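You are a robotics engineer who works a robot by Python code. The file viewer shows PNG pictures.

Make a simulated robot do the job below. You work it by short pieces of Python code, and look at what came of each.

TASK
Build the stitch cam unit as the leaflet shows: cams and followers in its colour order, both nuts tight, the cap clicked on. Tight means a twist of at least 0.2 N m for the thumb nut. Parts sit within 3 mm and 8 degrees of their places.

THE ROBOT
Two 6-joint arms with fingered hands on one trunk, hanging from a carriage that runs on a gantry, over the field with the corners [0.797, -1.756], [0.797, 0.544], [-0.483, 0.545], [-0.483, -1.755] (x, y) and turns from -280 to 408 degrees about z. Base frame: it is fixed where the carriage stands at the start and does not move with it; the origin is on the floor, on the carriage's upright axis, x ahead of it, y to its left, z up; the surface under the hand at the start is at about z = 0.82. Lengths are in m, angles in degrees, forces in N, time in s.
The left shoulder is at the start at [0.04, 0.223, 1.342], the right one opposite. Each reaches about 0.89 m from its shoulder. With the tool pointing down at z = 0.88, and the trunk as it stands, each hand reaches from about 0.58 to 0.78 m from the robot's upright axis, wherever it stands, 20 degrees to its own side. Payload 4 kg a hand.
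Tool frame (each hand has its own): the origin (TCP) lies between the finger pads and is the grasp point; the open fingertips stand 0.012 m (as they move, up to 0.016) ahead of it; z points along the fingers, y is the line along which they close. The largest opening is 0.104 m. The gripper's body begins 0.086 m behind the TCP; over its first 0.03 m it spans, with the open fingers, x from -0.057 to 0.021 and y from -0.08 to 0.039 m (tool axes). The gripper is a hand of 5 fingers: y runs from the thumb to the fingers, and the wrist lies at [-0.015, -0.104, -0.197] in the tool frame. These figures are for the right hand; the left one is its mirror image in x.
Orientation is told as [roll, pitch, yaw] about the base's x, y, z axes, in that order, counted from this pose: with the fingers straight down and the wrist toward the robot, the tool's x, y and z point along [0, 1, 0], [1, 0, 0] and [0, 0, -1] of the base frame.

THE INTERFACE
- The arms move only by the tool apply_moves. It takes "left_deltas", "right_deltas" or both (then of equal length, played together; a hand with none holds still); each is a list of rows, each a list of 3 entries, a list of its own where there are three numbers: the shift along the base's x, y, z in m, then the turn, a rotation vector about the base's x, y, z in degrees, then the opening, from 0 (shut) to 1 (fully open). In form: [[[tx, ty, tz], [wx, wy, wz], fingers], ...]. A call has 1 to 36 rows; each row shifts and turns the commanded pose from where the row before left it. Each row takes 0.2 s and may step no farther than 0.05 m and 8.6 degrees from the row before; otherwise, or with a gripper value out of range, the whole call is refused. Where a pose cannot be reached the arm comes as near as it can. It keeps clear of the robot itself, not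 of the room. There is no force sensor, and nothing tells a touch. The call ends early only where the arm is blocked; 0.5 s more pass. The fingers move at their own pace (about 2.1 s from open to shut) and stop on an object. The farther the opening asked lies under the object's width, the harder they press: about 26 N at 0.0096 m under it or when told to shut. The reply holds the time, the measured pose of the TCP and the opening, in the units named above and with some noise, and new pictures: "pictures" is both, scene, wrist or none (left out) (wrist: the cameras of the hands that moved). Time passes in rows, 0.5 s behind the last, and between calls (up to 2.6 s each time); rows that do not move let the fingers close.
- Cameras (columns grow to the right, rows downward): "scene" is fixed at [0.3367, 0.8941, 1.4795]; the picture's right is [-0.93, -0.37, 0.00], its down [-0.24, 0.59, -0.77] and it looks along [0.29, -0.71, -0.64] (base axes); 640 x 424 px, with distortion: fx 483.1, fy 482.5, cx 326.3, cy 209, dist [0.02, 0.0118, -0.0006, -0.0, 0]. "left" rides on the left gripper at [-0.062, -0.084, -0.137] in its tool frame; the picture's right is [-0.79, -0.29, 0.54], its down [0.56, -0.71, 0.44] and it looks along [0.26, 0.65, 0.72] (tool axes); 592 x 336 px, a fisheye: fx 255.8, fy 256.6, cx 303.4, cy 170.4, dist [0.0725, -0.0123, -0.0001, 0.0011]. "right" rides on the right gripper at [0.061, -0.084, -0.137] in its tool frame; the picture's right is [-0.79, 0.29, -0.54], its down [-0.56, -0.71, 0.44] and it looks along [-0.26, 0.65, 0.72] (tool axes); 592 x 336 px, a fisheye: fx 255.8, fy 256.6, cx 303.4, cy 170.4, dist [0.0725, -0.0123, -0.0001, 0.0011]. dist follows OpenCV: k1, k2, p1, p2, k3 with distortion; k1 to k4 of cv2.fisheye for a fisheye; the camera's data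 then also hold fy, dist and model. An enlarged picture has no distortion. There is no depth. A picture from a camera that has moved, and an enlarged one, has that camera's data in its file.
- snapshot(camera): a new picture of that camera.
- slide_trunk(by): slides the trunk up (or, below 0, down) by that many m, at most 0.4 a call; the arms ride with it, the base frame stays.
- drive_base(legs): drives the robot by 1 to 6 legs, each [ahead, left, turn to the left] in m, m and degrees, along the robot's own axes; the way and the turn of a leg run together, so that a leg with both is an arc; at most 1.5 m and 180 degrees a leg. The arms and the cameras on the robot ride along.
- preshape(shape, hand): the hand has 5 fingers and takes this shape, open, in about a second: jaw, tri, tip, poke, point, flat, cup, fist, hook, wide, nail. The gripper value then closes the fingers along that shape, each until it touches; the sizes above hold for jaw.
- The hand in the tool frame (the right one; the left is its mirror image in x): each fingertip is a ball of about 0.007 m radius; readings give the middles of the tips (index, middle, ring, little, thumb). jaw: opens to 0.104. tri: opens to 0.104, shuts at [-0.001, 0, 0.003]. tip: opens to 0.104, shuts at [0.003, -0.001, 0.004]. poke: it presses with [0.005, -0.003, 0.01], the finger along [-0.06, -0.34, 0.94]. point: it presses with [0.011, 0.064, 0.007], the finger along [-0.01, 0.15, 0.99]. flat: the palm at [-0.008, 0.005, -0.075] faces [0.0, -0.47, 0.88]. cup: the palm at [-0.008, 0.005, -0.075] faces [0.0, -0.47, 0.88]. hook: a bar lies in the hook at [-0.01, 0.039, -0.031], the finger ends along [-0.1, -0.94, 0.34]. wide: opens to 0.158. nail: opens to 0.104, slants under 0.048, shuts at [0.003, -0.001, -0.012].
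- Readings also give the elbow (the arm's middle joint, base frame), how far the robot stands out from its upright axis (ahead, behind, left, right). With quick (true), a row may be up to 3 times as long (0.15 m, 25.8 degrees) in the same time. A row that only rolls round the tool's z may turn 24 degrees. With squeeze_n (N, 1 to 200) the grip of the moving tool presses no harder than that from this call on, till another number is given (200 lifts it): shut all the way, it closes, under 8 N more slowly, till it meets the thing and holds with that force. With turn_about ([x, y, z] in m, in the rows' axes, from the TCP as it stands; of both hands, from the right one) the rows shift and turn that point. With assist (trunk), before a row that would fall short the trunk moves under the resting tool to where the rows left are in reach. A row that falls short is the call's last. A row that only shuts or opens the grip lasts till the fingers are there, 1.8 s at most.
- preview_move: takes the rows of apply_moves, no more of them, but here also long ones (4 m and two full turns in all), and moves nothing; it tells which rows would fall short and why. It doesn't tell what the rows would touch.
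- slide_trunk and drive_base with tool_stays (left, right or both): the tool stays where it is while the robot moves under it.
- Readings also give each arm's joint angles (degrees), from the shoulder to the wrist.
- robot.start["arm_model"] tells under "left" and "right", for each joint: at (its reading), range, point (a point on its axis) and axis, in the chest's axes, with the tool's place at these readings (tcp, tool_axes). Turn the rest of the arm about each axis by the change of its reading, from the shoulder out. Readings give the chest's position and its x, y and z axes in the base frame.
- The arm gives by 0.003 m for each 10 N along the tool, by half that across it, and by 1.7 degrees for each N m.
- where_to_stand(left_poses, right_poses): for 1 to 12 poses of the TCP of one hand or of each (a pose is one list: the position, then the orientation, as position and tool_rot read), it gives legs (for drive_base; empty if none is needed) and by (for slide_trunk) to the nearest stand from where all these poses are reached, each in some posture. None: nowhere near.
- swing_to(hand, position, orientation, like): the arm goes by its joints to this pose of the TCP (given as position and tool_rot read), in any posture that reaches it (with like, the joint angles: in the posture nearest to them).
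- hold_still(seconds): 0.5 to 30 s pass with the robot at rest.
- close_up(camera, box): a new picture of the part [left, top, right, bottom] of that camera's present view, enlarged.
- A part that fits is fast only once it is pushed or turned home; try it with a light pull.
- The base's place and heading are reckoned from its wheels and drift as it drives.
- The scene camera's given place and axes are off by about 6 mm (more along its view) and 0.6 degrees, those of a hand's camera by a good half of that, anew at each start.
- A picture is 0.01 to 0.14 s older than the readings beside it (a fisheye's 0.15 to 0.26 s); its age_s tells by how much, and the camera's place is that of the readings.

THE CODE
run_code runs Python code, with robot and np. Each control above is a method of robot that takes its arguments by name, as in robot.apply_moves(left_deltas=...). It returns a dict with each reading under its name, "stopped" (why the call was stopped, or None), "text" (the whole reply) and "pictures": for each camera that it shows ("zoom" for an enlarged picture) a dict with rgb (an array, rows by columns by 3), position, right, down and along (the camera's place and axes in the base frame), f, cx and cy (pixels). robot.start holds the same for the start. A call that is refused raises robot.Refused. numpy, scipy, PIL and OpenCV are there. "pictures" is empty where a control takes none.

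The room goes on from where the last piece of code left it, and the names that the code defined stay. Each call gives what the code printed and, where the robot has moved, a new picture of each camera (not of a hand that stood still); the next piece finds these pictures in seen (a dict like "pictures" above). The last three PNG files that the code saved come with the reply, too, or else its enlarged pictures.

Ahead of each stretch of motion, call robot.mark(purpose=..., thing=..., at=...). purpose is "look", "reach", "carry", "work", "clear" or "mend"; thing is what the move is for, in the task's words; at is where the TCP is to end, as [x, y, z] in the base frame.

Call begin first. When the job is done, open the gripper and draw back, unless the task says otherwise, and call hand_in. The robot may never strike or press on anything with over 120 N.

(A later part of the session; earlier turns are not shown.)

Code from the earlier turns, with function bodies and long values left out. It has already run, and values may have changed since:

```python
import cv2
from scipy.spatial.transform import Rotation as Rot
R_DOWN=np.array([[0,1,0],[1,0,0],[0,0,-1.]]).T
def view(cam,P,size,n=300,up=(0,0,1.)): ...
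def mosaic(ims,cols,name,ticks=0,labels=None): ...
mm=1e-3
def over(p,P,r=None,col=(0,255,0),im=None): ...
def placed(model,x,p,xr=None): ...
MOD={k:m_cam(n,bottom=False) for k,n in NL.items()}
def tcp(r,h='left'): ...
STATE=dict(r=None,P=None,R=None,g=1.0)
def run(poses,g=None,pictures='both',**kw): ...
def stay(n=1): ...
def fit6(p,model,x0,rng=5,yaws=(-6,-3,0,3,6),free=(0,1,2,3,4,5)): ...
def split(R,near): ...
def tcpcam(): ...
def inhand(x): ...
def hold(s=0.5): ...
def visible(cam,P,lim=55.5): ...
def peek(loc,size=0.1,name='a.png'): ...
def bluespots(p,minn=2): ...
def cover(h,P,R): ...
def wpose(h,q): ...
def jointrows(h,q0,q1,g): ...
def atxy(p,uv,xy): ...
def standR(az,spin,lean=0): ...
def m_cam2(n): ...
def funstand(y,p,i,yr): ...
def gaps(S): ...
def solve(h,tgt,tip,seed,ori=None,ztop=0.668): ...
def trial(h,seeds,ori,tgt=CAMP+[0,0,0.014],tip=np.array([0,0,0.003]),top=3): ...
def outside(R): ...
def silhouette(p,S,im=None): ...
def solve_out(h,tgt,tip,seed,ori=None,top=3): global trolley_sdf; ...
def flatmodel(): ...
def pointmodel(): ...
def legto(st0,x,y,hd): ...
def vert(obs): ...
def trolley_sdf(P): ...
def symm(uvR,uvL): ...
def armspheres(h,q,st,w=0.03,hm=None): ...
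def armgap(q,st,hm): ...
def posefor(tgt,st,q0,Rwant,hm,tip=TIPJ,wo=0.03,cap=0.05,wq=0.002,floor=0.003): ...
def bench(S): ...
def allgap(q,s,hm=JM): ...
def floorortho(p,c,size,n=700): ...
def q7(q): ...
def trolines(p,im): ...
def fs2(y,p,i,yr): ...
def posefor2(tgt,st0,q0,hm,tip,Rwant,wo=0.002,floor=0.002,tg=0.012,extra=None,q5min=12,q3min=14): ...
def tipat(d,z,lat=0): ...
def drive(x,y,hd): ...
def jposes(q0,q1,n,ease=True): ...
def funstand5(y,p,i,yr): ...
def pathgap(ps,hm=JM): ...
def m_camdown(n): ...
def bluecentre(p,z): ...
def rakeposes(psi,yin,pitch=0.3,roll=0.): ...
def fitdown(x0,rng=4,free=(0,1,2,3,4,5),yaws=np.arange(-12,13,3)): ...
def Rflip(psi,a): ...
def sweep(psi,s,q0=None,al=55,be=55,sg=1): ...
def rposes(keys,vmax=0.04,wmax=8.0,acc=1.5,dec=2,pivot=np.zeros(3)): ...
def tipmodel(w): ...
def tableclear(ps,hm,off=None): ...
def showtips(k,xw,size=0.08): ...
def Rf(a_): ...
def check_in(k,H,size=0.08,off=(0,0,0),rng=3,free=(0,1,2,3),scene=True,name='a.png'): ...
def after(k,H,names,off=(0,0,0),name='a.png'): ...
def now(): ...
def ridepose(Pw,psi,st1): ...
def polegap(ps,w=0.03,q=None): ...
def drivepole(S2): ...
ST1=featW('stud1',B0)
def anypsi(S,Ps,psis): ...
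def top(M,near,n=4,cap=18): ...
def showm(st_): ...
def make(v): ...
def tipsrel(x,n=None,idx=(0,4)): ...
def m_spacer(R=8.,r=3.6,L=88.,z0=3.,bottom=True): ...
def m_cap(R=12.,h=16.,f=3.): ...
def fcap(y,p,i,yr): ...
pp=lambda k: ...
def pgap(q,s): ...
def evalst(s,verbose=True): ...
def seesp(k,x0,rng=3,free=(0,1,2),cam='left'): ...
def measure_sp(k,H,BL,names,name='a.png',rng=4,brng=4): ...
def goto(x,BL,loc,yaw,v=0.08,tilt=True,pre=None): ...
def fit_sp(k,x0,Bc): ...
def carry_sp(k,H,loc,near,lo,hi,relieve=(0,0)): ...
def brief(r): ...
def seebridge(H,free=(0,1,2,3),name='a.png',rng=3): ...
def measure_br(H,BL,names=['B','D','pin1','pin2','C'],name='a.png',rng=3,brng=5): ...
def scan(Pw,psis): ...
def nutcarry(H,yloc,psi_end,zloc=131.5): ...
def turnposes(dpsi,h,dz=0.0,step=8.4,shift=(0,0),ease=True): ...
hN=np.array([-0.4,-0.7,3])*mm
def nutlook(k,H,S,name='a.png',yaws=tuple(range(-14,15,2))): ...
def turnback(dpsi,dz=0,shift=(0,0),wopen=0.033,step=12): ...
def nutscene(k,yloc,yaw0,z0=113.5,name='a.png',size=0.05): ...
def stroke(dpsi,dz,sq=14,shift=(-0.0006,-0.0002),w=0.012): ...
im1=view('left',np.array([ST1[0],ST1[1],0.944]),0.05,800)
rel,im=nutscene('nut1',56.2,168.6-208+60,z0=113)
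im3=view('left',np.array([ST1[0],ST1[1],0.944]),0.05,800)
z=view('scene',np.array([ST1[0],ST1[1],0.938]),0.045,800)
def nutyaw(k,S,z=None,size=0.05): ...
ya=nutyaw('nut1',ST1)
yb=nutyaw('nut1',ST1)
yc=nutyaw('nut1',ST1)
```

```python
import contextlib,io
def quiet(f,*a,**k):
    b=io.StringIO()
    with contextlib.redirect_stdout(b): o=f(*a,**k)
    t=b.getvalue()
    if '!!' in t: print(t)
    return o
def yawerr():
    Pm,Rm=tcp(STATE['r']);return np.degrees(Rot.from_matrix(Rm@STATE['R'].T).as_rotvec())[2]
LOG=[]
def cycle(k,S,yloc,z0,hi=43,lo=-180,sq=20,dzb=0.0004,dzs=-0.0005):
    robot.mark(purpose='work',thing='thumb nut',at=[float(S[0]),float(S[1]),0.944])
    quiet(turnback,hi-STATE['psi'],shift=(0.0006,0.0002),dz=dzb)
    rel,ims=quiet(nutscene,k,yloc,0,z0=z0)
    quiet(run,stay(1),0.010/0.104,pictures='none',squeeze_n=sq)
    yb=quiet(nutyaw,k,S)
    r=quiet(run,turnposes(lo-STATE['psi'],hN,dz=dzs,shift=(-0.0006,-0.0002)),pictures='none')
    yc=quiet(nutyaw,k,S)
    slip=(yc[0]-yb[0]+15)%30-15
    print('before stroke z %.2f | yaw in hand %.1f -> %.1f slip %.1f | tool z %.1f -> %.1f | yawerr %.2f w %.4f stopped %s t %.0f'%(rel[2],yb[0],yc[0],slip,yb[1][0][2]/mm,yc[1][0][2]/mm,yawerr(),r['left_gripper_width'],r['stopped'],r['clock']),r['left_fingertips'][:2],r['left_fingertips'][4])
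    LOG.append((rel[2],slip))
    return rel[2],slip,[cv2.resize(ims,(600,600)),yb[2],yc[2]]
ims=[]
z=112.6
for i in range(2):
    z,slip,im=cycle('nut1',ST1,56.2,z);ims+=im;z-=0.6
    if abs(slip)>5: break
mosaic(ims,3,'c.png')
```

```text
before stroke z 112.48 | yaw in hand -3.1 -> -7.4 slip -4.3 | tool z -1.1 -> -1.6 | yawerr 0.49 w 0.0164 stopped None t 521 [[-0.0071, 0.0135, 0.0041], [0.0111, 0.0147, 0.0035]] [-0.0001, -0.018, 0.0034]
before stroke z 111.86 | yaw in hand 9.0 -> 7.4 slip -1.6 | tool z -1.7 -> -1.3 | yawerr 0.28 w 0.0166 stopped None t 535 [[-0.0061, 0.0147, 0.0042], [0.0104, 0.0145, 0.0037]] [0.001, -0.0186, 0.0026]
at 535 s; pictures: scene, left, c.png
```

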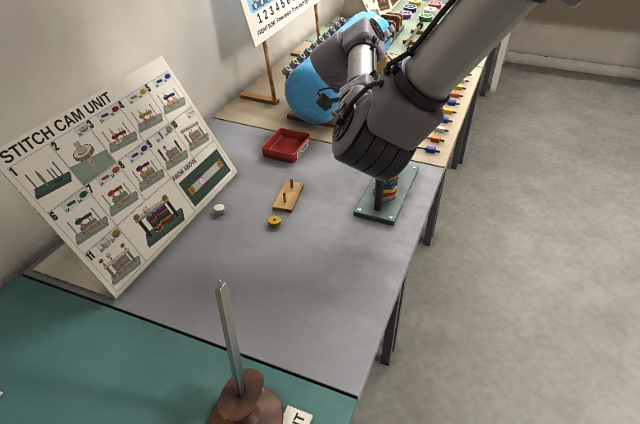

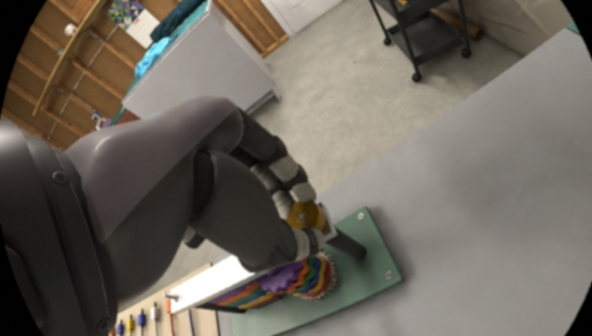

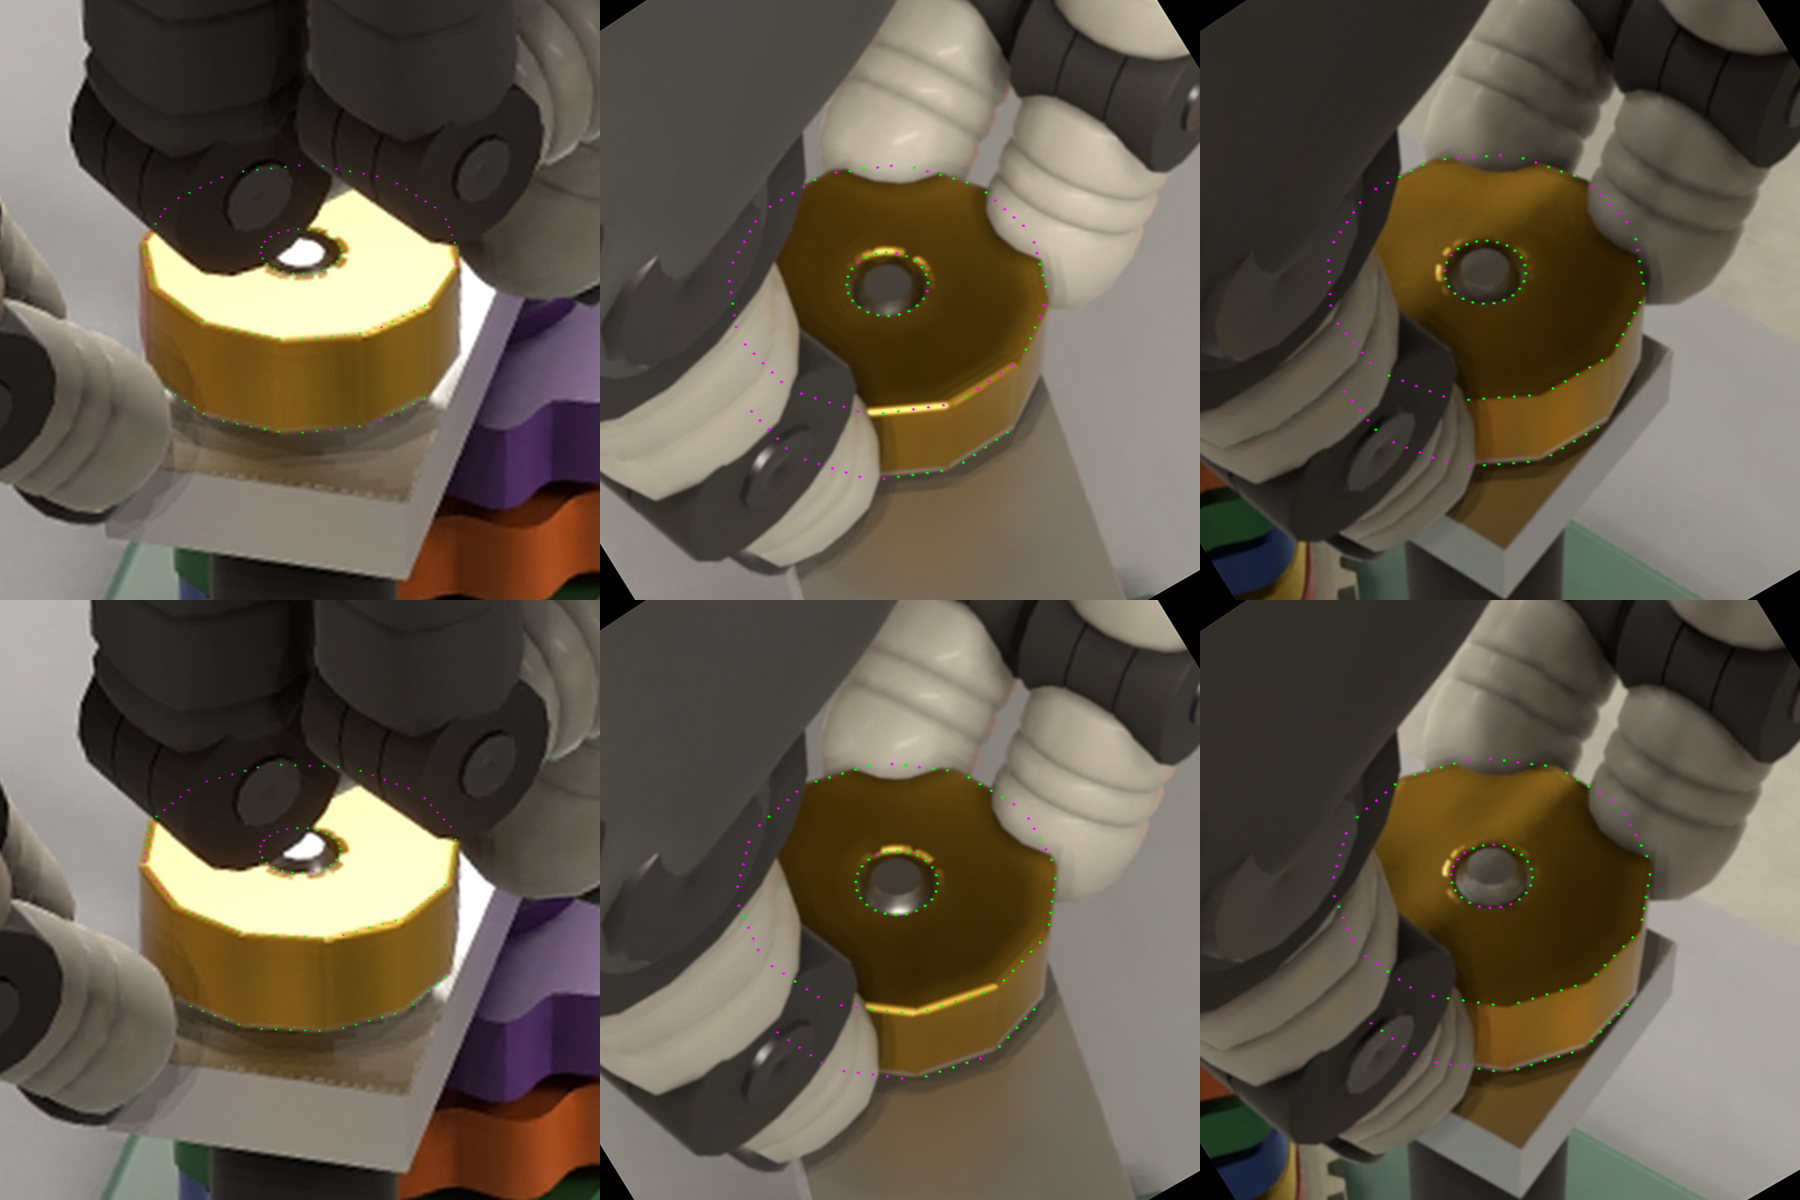

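```python
z,slip,im=cycle('nut1',ST1,56.2,111.2)
mosaic(im,3,'c.png')
```

```text
!! clock: 547.8
left_position: [0.5321, 0.1197, 0.9468]
left_tool_rot: [-1.2, -2.0, -179.9]
left_gripper_width: 0.0182
left_shape: tri
left_fingertips: [[-0.0069, 0.0139, 0.004], [0.0106, 0.015, 0.0045], [0.0266, -0.0053, -0.0656], [0.0428, -0.0069, -0.0699], [-0.0001, -0.018, 0.0023]]
left_joint angles: [5.5, 29.7, 0.0, 91.9, 68.1, -108.2, -99.4]
left_elbow: [0.4803, 0.3764, 1.167]
right_position: [-0.1366, 0.0832, 1.1943]
right_tool_rot: [-171.6, 75.8, 65.9]
right_gripper_width: 0.1037
right_shape: jaw
right_fingertips: [[0.0109, 0.057, 0.0029], [-0.0099, 0.0589, 0.0039], [-0.0305, 0.059, 0.0004], [-0.0545, 0.0557, -0.0183], [-0.0001, -0.0591, 0.0027]]
right_joint angles: [-38.4, 100.0, 0.0, 
t 547.8 stopped None pos [0.5321, 0.1197, 0.9468] rot [-1.2, -2.0, -179.9] w 0.0182 q [5.5, 29.7, 0.0, 91.9, 68.1, -108.2, -99.4] base [0.0799, 0.3374, -70.2] chest z 1.4613
  tips [[-0.0069, 0.0139, 0.004], [0.0106, 0.015, 0.0045], [0.0266, -0.0053, -0.0656], [0.0428, -0.0069, -0.0699], [-0.0001, -0.018, 0.0023]]
  err mm [0.4 2.4 3.2] deg [-0.03  0.54  0.09]

before stroke z 111.21 | yaw in hand -4.9 -> -6.7 slip -1.7 | tool z -0.3 -> -0.5 | yawerr 0.09 w 0.0182 stopped None t 548 [[-0.0069, 0.0139, 0.004], [0.0106, 0.015, 0.0045]] [-0.0001, -0.018, 0.0023]
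at 548 s; pictures: scene, c.png
```

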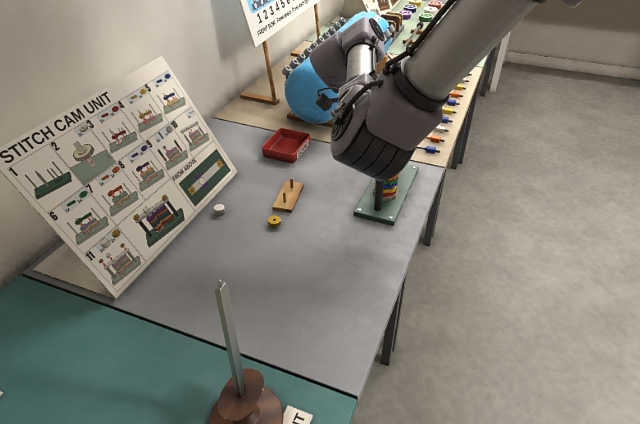

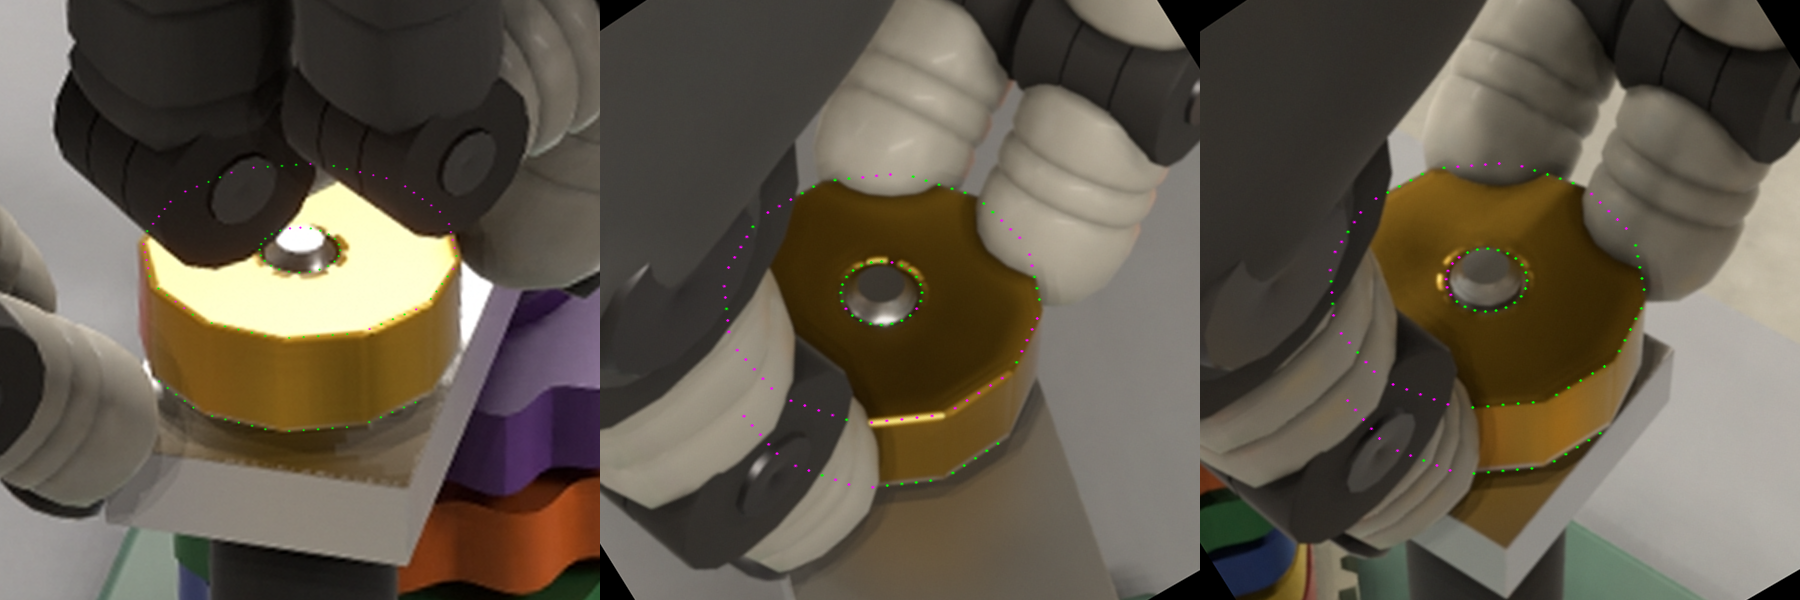

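```python
def cycle_parts(k,S,yloc,z0,hi=43,parts=(-32,-107,-180),sq=20,dzb=0.0003,back=True):
    robot.mark(purpose='work',thing='thumb nut',at=[float(S[0]),float(S[1]),0.944])
    ims=[]
    if back:
        quiet(turnback,hi-STATE['psi'],shift=(0.0006,0.0002),dz=dzb)
        rel,im=quiet(nutscene,k,yloc,0,z0=z0);ims.append(cv2.resize(im,(600,600)));print('before stroke z %.2f yaw %.1f'%(rel[2],rel[3]%30))
        quiet(run,stay(1),0.010/0.104,pictures='none',squeeze_n=sq)
    yb=quiet(nutyaw,k,S);ims.append(yb[2]);print('start yaw in hand %.1f yawerr %.2f'%(yb[0],yawerr()),STATE['r']['left_fingertips'][:2],STATE['r']['left_fingertips'][4])
    for lo in parts:
        f=(STATE['psi']-lo)/223
        r=quiet(run,turnposes(lo-STATE['psi'],hN,dz=-0.0005*f,shift=(-0.0006*f,-0.0002*f)),pictures='none')
        yc=quiet(nutyaw,k,S);ims.append(yc[2]);slip=(yc[0]-yb[0]+15)%30-15
        print('psi %.0f yaw in hand %.1f slip %.1f in tool'%(lo,yc[0],slip),np.round(yc[1][0]/mm,1),'yawerr %.2f w %.4f'%(yawerr(),r['left_gripper_width']),r['stopped'],r['left_fingertips'][:2],r['left_fingertips'][4])
        tips=np.array(r['left_fingertips'])
        if abs(slip)>5 or tips[4][0]>0.003 or tips[4][0]<-0.003: break
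    while len(ims)%3: ims.append(np.zeros((600,600,3),np.uint8))
    mosaic(ims,3,'c.png')
cycle_parts('nut1',ST1,56.2,110.6)
```

```text
before stroke z 110.61 yaw 24.1
start yaw in hand 9.1 yawerr -0.01 [[-0.0071, 0.0133, 0.0031], [0.0092, 0.0121, 0.0034]] [0.0009, -0.0184, 0.0026]
psi -32 yaw in hand 12.2 slip 3.1 in tool [ 0.3 -2.6  0.1] yawerr 0.38 w 0.0163 None [[-0.0074, 0.0145, 0.0043], [0.0099, 0.0115, 0.0037]] [-0.0004, -0.0191, 0.0034]
psi -107 yaw in hand 14.8 slip 5.7 in tool [-0.2 -2.8 -1.6] yawerr 0.47 w 0.0162 None [[-0.0074, 0.0145, 0.0043], [0.0108, 0.0139, 0.0038]] [0.0004, -0.0191, 0.0033]
at 560 s; pictures: scene, left, c.png
```

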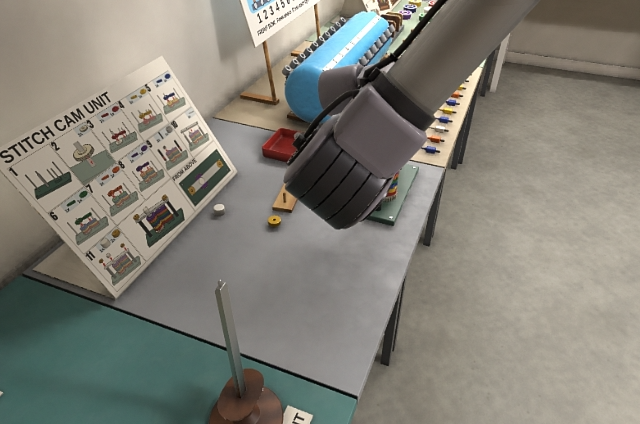

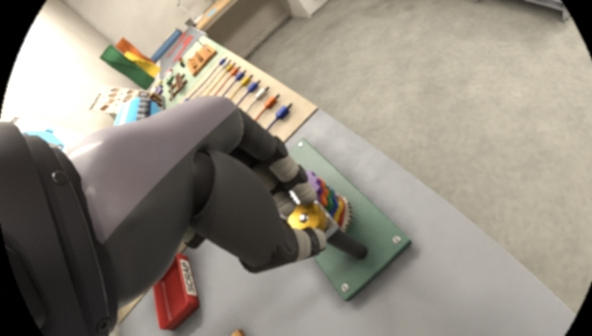

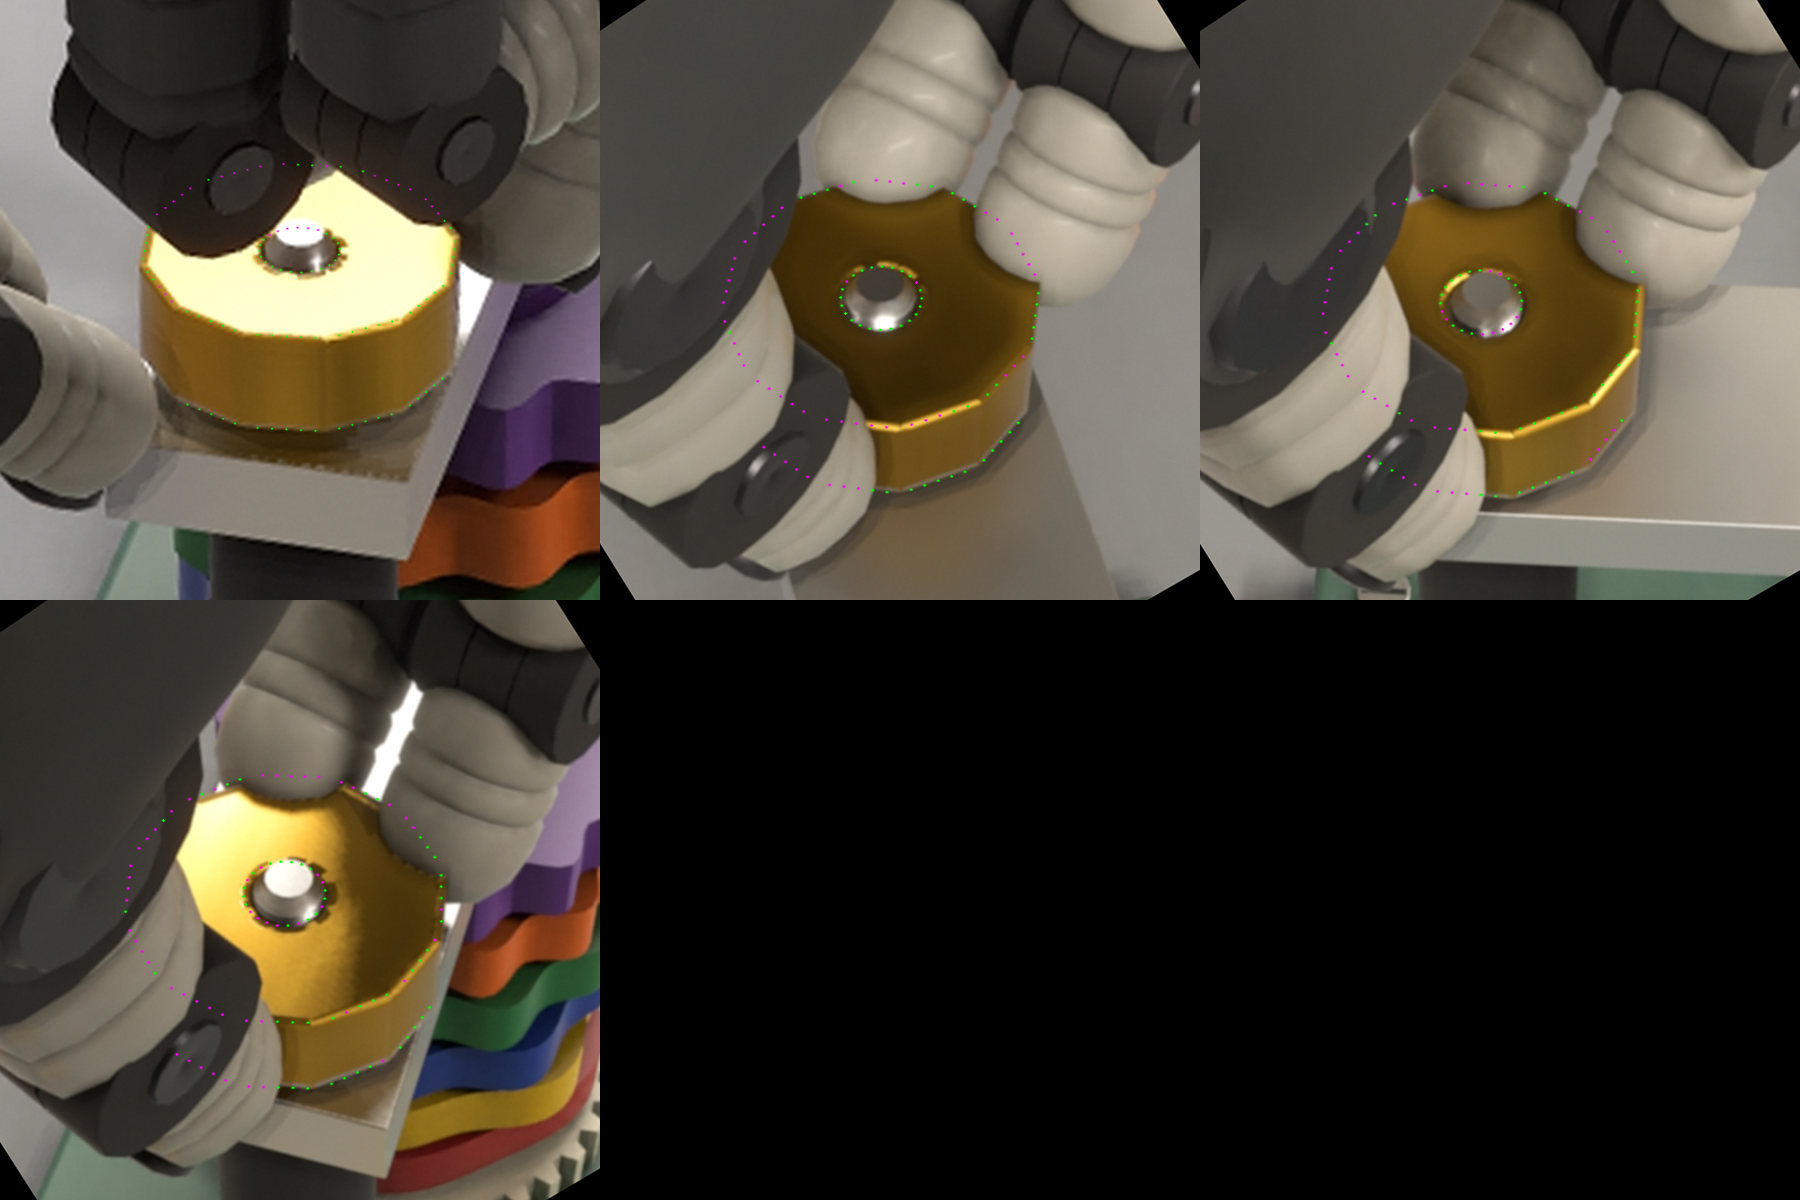

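```python
cycle_parts('nut1',ST1,56.2,110.2,parts=(-180,),back=False)
```

```text
start yaw in hand -11.9 yawerr 0.47 [[-0.0074, 0.0145, 0.0043], [0.0108, 0.0139, 0.0038]] [0.0004, -0.0191, 0.0033]
psi -180 yaw in hand 11.5 slip -6.6 in tool [ 1.  -0.3  1.3] yawerr 0.47 w 0.0168 None [[-0.0067, 0.0152, 0.0047], [0.0108, 0.0139, 0.0038]] [-0.0006, -0.018, 0.0028]
at 562 s; pictures: scene, left, c.png
```

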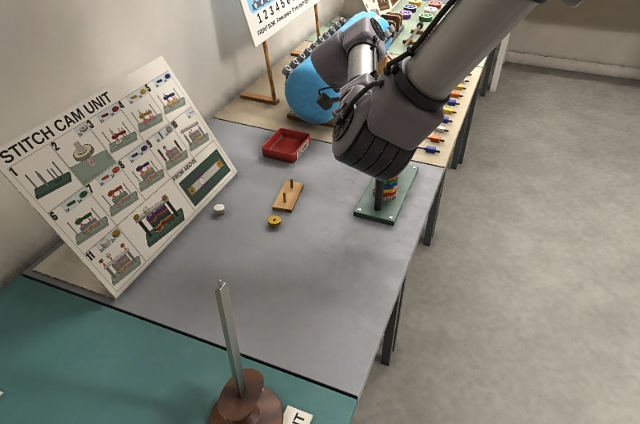

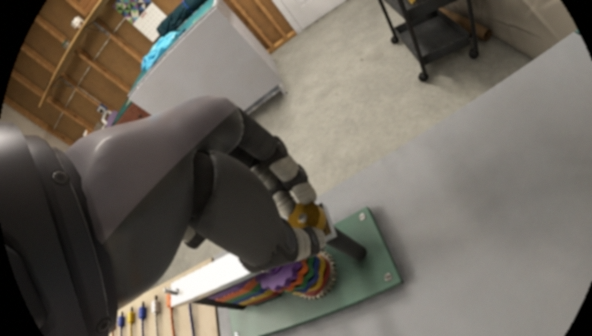

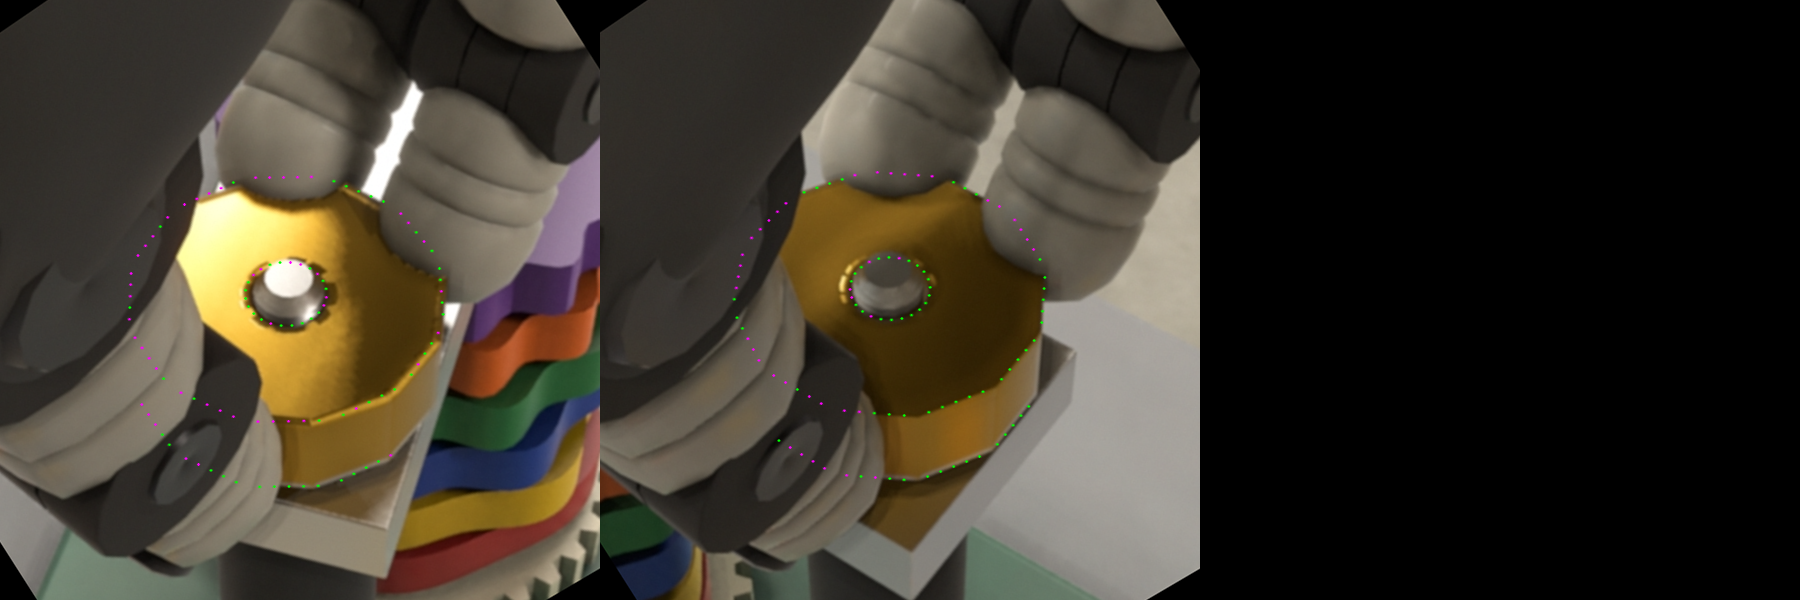

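```python
cycle_parts('nut1',ST1,56.2,110.0,dzb=-0.0002)
```

```text
before stroke z 110.11 yaw 16.0
start yaw in hand 1.4 yawerr 0.18 [[-0.0064, 0.0156, 0.0041], [0.0101, 0.0143, 0.0031]] [0.0009, -0.019, 0.0026]
!! clock: 571.7
left_position: [0.5336, 0.1216, 0.9453]
left_tool_rot: [-1.0, -1.3, -31.1]
left_gripper_width: 0.0166
left_shape: tri
left_fingertips: [[-0.0068, 0.017, 0.0041], [0.0092, 0.011, 0.0021], [0.027, -0.0055, -0.0652], [0.0424, -0.007, -0.071], [-0.0017, -0.0175, 0.0034]]
left_joint angles: [-19.7, 5.1, 0.0, 112.8, -21.3, -64.2, 46.9]
left_elbow: [0.3, 0.4672, 1.1256]
right_position: [-0.1375, 0.0835, 1.1935]
right_tool_rot: [-171.5, 75.7, 65.9]
right_gripper_width: 0.1037
right_shape: jaw
right_fingertips: [[0.0109, 0.057, 0.0029], [-0.0099, 0.0589, 0.0039], [-0.0305, 0.059, 0.0004], [-0.0545, 0.0557, -0.0183], [-0.0001, -0.0591, 0.0027]]
right_joint angles: [-38.4, 100.0, 0.0, 121.
t 571.7 stopped None pos [0.5336, 0.1216, 0.9453] rot [-1.0, -1.3, -31.1] w 0.0166 q [-19.7, 5.1, 0.0, 112.8, -21.3, -64.2, 46.9] base [0.0799, 0.3374, -70.2] chest z 1.4594
  tips [[-0.0068, 0.017, 0.0041], [0.0092, 0.011, 0.0021], [0.027, -0.0055, -0.0652], [0.0424, -0.007, -0.071], [-0.0017, -0.0175, 0.0034]]
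  err mm [0.1 3.7 2.3] deg [0.28 0.02 0.89]

psi -32 yaw in hand 3.1 slip 1.6 in tool [-4.3 -1.5 -0.9] yawerr 0.89 w 0.0166 None [[-0.0068, 0.017, 0.0041], [0.0092, 0.011, 0.0021]] [-0.0017, -0.0175, 0.0034]
!! clock: 574.2
left_position: [0.5381, 0.117, 0.948]
left_tool_rot: [-0.9, -1.5, -106.3]
left_gripper_width: 0.0132
left_shape: tri
left_fingertips: [[-0.0067, 0.0166, 0.0048], [0.0094, 0.0053, 0.0007], [0.027, -0.0055, -0.0652], [0.0424, -0.007, -0.071], [-0.0016, -0.0177, 0.0032]]
left_joint angles: [-21.5, 39.0, 0.0, 113.3, 53.7, -52.3, -27.9]
left_elbow: [0.4776, 0.5153, 1.1987]
right_position: [-0.1354, 0.0824, 1.1943]
right_tool_rot: [-171.8, 75.8, 65.6]
right_gripper_width: 0.1037
right_shape: jaw
right_fingertips: [[0.0109, 0.057, 0.0029], [-0.0099, 0.0589, 0.0039], [-0.0305, 0.059, 0.0004], [-0.0545, 0.0557, -0.0183], [-0.0001, -0.0591, 0.0027]]
right_joint angles: [-38.4, 100.0, 0.0,
t 574.2 stopped None pos [0.5381, 0.117, 0.948] rot [-0.9, -1.5, -106.3] w 0.0132 q [-21.5, 39.0, 0.0, 113.3, 53.7, -52.3, -27.9] base [0.0799, 0.3374, -70.2] chest z 1.4603
  tips [[-0.0067, 0.0166, 0.0048], [0.0094, 0.0053, 0.0007], [0.027, -0.0055, -0.0652], [0.0424, -0.007, -0.071], [-0.0016, -0.0177, 0.0032]]
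  err mm [ 5.3 -0.1  5.2] deg [-0.13 -0.3   0.69]

psi -107 yaw in hand 6.3 slip 4.9 in tool [ 1.8 -2.8 -0.3] yawerr 0.69 w 0.0132 None [[-0.0067, 0.0166, 0.0048], [0.0094, 0.0053, 0.0007]] [-0.0016, -0.0177, 0.0032]
!! clock: 576.6
left_position: [0.5321, 0.1112, 0.9492]
left_tool_rot: [-0.6, -1.6, -179.3]
left_gripper_width: 0.0129
left_shape: tri
left_fingertips: [[-0.0069, 0.018, 0.0056], [0.0097, 0.0064, 0.0015], [0.0277, -0.005, -0.0642], [0.0439, -0.008, -0.0699], [0.0009, -0.0138, 0.0034]]
left_joint angles: [6.0, 29.5, 0.0, 92.2, 68.0, -107.9, -98.7]
left_elbow: [0.4813, 0.3767, 1.1661]
right_position: [-0.1372, 0.0819, 1.1958]
right_tool_rot: [-171.7, 75.9, 65.6]
right_gripper_width: 0.1037
right_shape: jaw
right_fingertips: [[0.0109, 0.057, 0.0029], [-0.0099, 0.0589, 0.0039], [-0.0305, 0.059, 0.0004], [-0.0545, 0.0557, -0.0183], [-0.0001, -0.0591, 0.0027]]
right_joint angles: [-38.4, 100.0, 0.0, 
t 576.6 stopped None pos [0.5321, 0.1112, 0.9492] rot [-0.6, -1.6, -179.3] w 0.0129 q [6.0, 29.5, 0.0, 92.2, 68.0, -107.9, -98.7] base [0.0799, 0.3374, -70.2] chest z 1.4599
  tips [[-0.0069, 0.018, 0.0056], [0.0097, 0.0064, 0.0015], [0.0277, -0.005, -0.0642], [0.0439, -0.008, -0.0699], [0.0009, -0.0138, 0.0034]]
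  err mm [ 0.4 -6.1  6.5] deg [-0.63  0.13  0.7 ]

psi -180 yaw in hand -5.7 slip -7.1 in tool [ 1.2 -2.1 -1. ] yawerr 0.70 w 0.0129 None [[-0.0069, 0.018, 0.0056], [0.0097, 0.0064, 0.0015]] [0.0009, -0.0138, 0.0034]
at 577 s; pictures: scene, left, c.png
```

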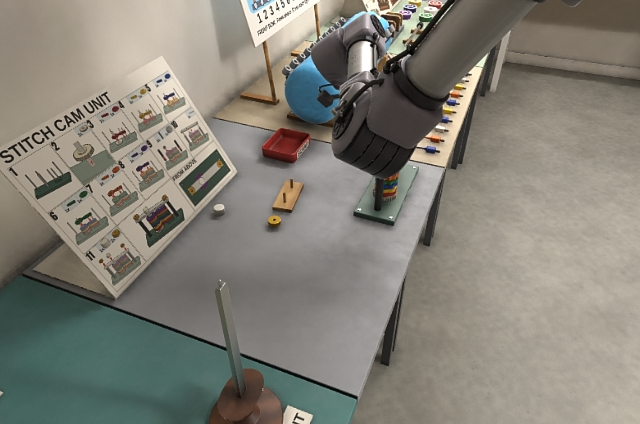

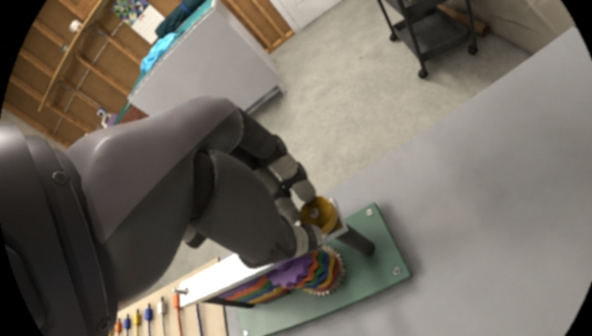

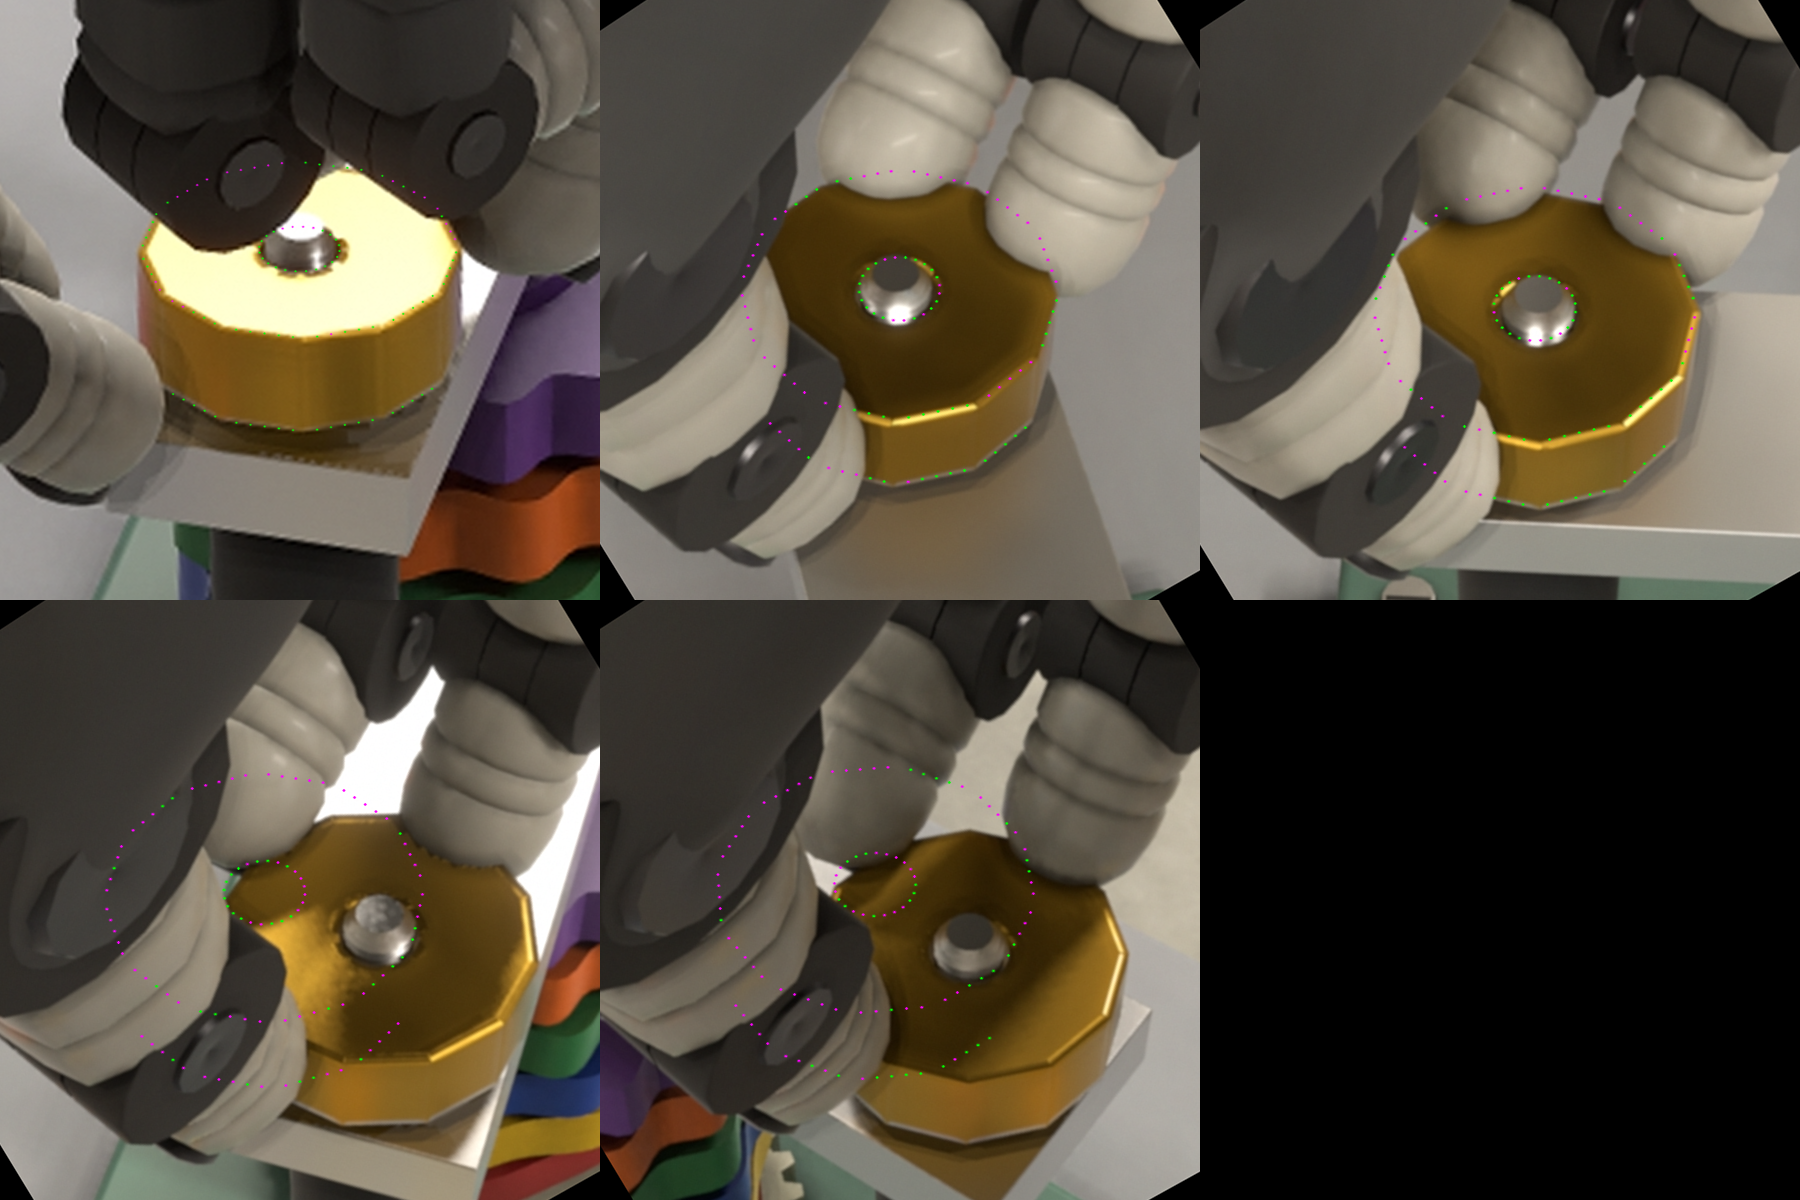

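```python
robot.mark(purpose='work',thing='thumb nut',at=[float(ST1[0]),float(ST1[1]),0.943])
r=run(stay(1),0.034/0.104,pictures='none')
e=np.linalg.norm(tcp(r)[0]-STATE['P']);print('err',e)
if e<0.0045:
    r=run(turnposes(25-STATE['psi'],hN,dz=-0.0003,step=12,shift=(0.0006,0.0002)),pictures='none',quick=True);hold()
    rel,im=nutscene('nut1',56.2,0,z0=110.0);print(rel[3]%30)
    ya=nutyaw('nut1',ST1)
    mosaic([cv2.resize(im,(600,600)),ya[2],view('scene',np.array([0.5313,0.05,0.88]),0.26,600)],3,'c.png')
print(np.round(STATE['P']*1000,1))
```

```text
t 578.2 stopped None pos [0.5321, 0.1184, 0.9451] rot [-1.3, -1.5, -179.5] w 0.0365 q [5.8, 29.4, 0.0, 91.9, 67.5, -108.2, -99.1] base [0.0799, 0.3374, -70.2] chest z 1.4613
  tips [[-0.008, 0.0239, 0.0039], [0.0099, 0.0243, 0.0046], [0.0265, -0.0076, -0.056], [0.0422, -0.0103, -0.0625], [-0.0005, -0.0267, 0.0033]]
  err mm [0.4 1.1 2.4] deg [0.07 0.04 0.48]
err 0.0026976454599647493
!! clock: 582.6
left_position: [0.5357, 0.1185, 0.9469]
left_tool_rot: [-1.2, -1.5, 25.2]
left_gripper_width: 0.0364
left_shape: tri
left_fingertips: [[-0.008, 0.0239, 0.0039], [0.0097, 0.0237, 0.004], [0.0265, -0.0076, -0.056], [0.0422, -0.0103, -0.0625], [-0.0005, -0.0267, 0.0033]]
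left_joint angles: [-4.3, -4.4, 0.0, 97.3, -42.9, -94.5, 92.9]
left_elbow: [0.2778, 0.3628, 1.1163]
right_position: [-0.1375, 0.0829, 1.1949]
right_tool_rot: [-171.6, 75.7, 66.0]
right_gripper_width: 0.1037
right_shape: jaw
right_fingertips: [[0.0109, 0.057, 0.0029], [-0.0099, 0.0589, 0.0039], [-0.0305, 0.059, 0.0004], [-0.0545, 0.0557, -0.0183], [-0.0001, -0.0591, 0.0027]]
right_joint angles: [-38.4, 100.0, 0.0, 1
t 582.6 stopped None pos [0.5357, 0.1185, 0.9469] rot [-1.2, -1.5, 25.2] w 0.0364 q [-4.3, -4.4, 0.0, 97.3, -42.9, -94.5, 92.9] base [0.0799, 0.3374, -70.2] chest z 1.4613
  tips [[-0.008, 0.0239, 0.0039], [0.0097, 0.0237, 0.004], [0.0265, -0.0076, -0.056], [0.0422, -0.0103, -0.0625], [-0.0005, -0.0267, 0.0033]]
  err mm [ 2.4 -0.1  4.5] deg [ 0.04 -0.02  0.19]
t 583.1 stopped None pos [0.5352, 0.1188, 0.9467] rot [-1.1, -1.5, 25.2] w 0.0364 q [-4.3, -4.4, 0.0, 97.3, -43.0, -94.5, 92.8] base [0.0799, 0.3374, -70.2] chest z 1.4613
  tips [[-0.008, 0.0239, 0.0039], [0.0097, 0.0237, 0.004], [0.0265, -0.0076, -0.056], [0.0422, -0.0103, -0.0625], [-0.0005, -0.0267, 0.0033]]
  err mm [1.9 0.2 4.3]
scene [ -0.14  56.2  110.17   3.28   0.     0.  ] [(0.76, 0.086)]
3.2783213081839757
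  nut yaw in hand 8.5 in tool [ 0.18 -2.91  2.59] [(0.77, 0.045)]
[533.3 118.6 942.4]
at 583 s; pictures: scene, left, c.png
```

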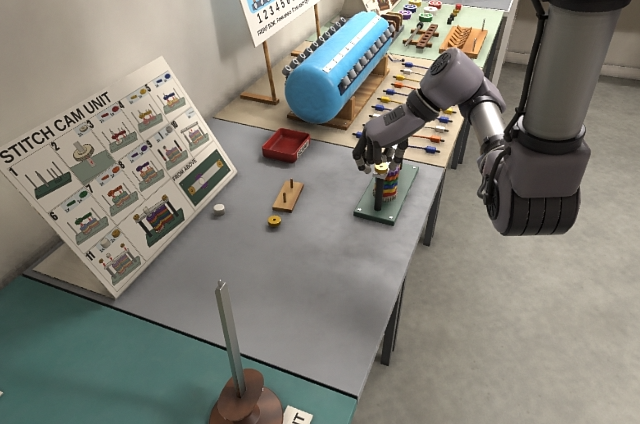

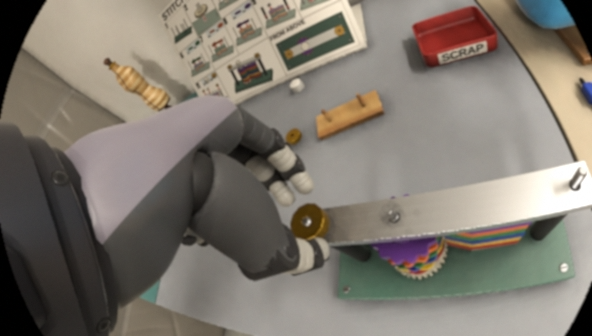

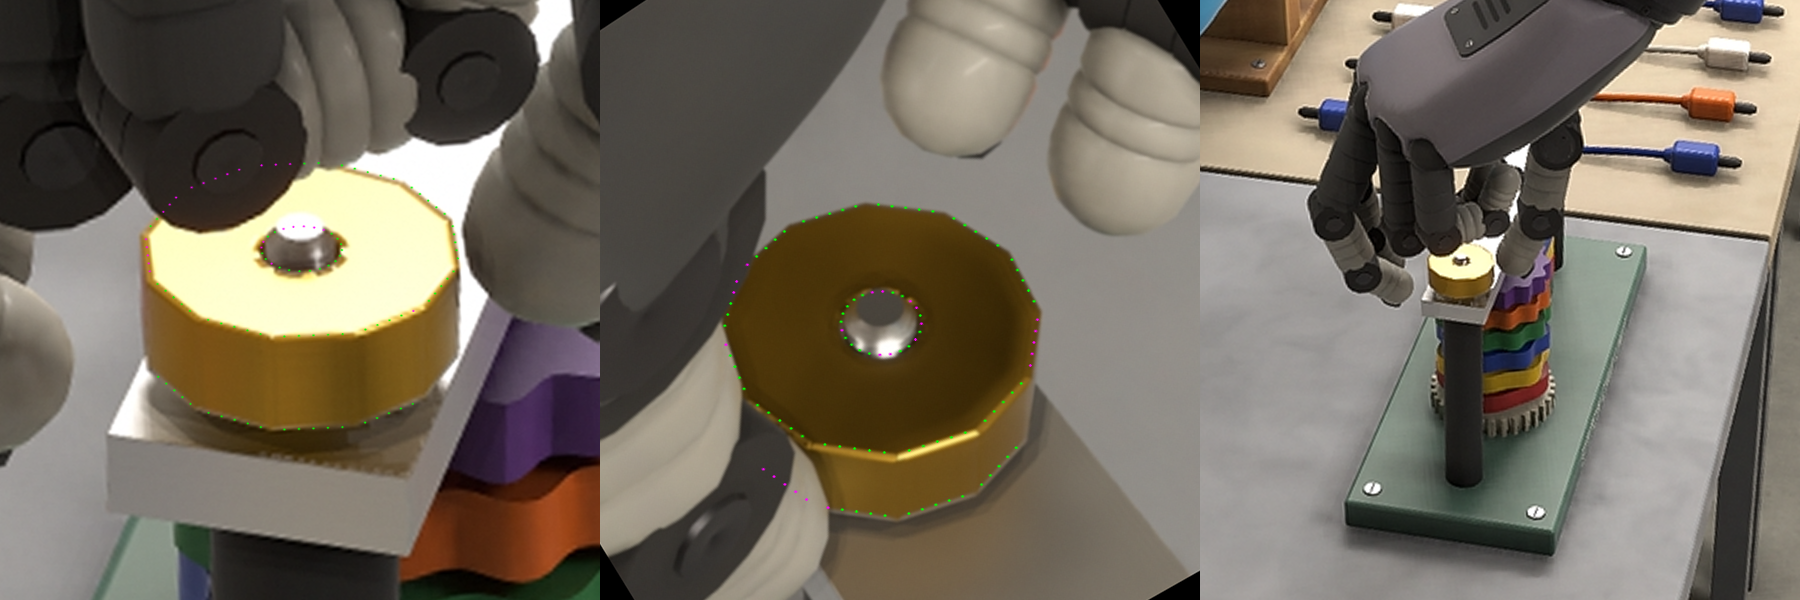

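```python
def handyaw(rng=3):
    """true yaw of the hand against the seated bridge, from the hand camera (deg), and the nut's yaw against the bridge"""
    Pm,Rm=tcpcam()
    xb=np.array([531.3+0.8,61.55,834.3+97.1,90,0,0]);xb[:3]+=(Pm-tcp(STATE['r'])[0])/mm
    p=view('left',np.array([0.532,0.045,0.931]),0.13,900)
    o=fit6(p,MOD['bridge'],xb,rng=rng,yaws=(-1,0,1),free=(0,1,2,3))
    return split(Rm,STATE['psi'])[0]-(o[0][3]-90),o,over(p,placed(MOD['bridge'],o[0],p)[0],o[2][0])
d=STATE['R']@np.array([0.6,-2.0,4.0])*mm
r=run([(STATE['P']+d*0.6,STATE['R'],STATE['psi']),(STATE['P']+d,STATE['R'],STATE['psi'])],pictures='none');hold()
ya=nutyaw('nut1',ST1);hy=handyaw();print('open: cmd %.2f true %.2f'%(STATE['psi'],hy[0]),hy[1][1],hy[1][3])
mosaic([ya[2],cv2.resize(hy[2],(600,600))],2,'c.png')
```

```text
!! clock: 583.7
left_position: [0.5325, 0.12, 0.9425]
left_tool_rot: [-1.0, -1.6, 25.3]
left_gripper_width: 0.0364
left_shape: tri
left_fingertips: [[-0.008, 0.0239, 0.0039], [0.0097, 0.0237, 0.004], [0.0265, -0.0076, -0.056], [0.0422, -0.0103, -0.0625], [-0.0005, -0.0267, 0.0033]]
left_joint angles: [-4.5, -4.7, 0.0, 96.7, -43.3, -93.9, 93.2]
left_elbow: [0.2749, 0.363, 1.1141]
right_position: [-0.1376, 0.0829, 1.1949]
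right_tool_rot: [-171.5, 75.7, 66.0]
right_gripper_width: 0.1037
right_shape: jaw
right_fingertips: [[0.0109, 0.057, 0.0029], [-0.0099, 0.0589, 0.0039], [-0.0305, 0.059, 0.0004], [-0.0545, 0.0557, -0.0183], [-0.0001, -0.0591, 0.0027]]
right_joint angles: [-38.4, 100.0, 0.0, 121.
t 583.7 stopped None pos [0.5325, 0.12, 0.9425] rot [-1.0, -1.6, 25.3] w 0.0364 q [-4.5, -4.7, 0.0, 96.7, -43.3, -93.9, 93.2] base [0.0799, 0.3374, -70.2] chest z 1.4613
  tips [[-0.008, 0.0239, 0.0039], [0.0097, 0.0237, 0.004], [0.0265, -0.0076, -0.056], [0.0422, -0.0103, -0.0625], [-0.0005, -0.0267, 0.0033]]
  err mm [1.1 1.7 4.2] deg [ 0.26 -0.03  0.29]
t 584.2 stopped None pos [0.5326, 0.1199, 0.9426] rot [-1.0, -1.6, 25.3] w 0.0364 q [-4.5, -4.7, 0.0, 96.8, -43.3, -93.9, 93.2] base [0.0799, 0.3374, -70.2] chest z 1.4613
  tips [[-0.008, 0.0239, 0.0039], [0.0097, 0.0237, 0.004], [0.0265, -0.0076, -0.056], [0.0422, -0.0103, -0.0625], [-0.0005, -0.0267, 0.0033]]
  err mm [1.2 1.6 4.3]
  nut yaw in hand 8.2 in tool [-1.98 -2.12 -2.98] [(0.69, 0.055)]
open: cmd 25.00 true 25.64 [(0.46, 0.043)] [0.0606 0.0882 0.1732 0.0211]
at 584 s; pictures: scene, left, c.png
```

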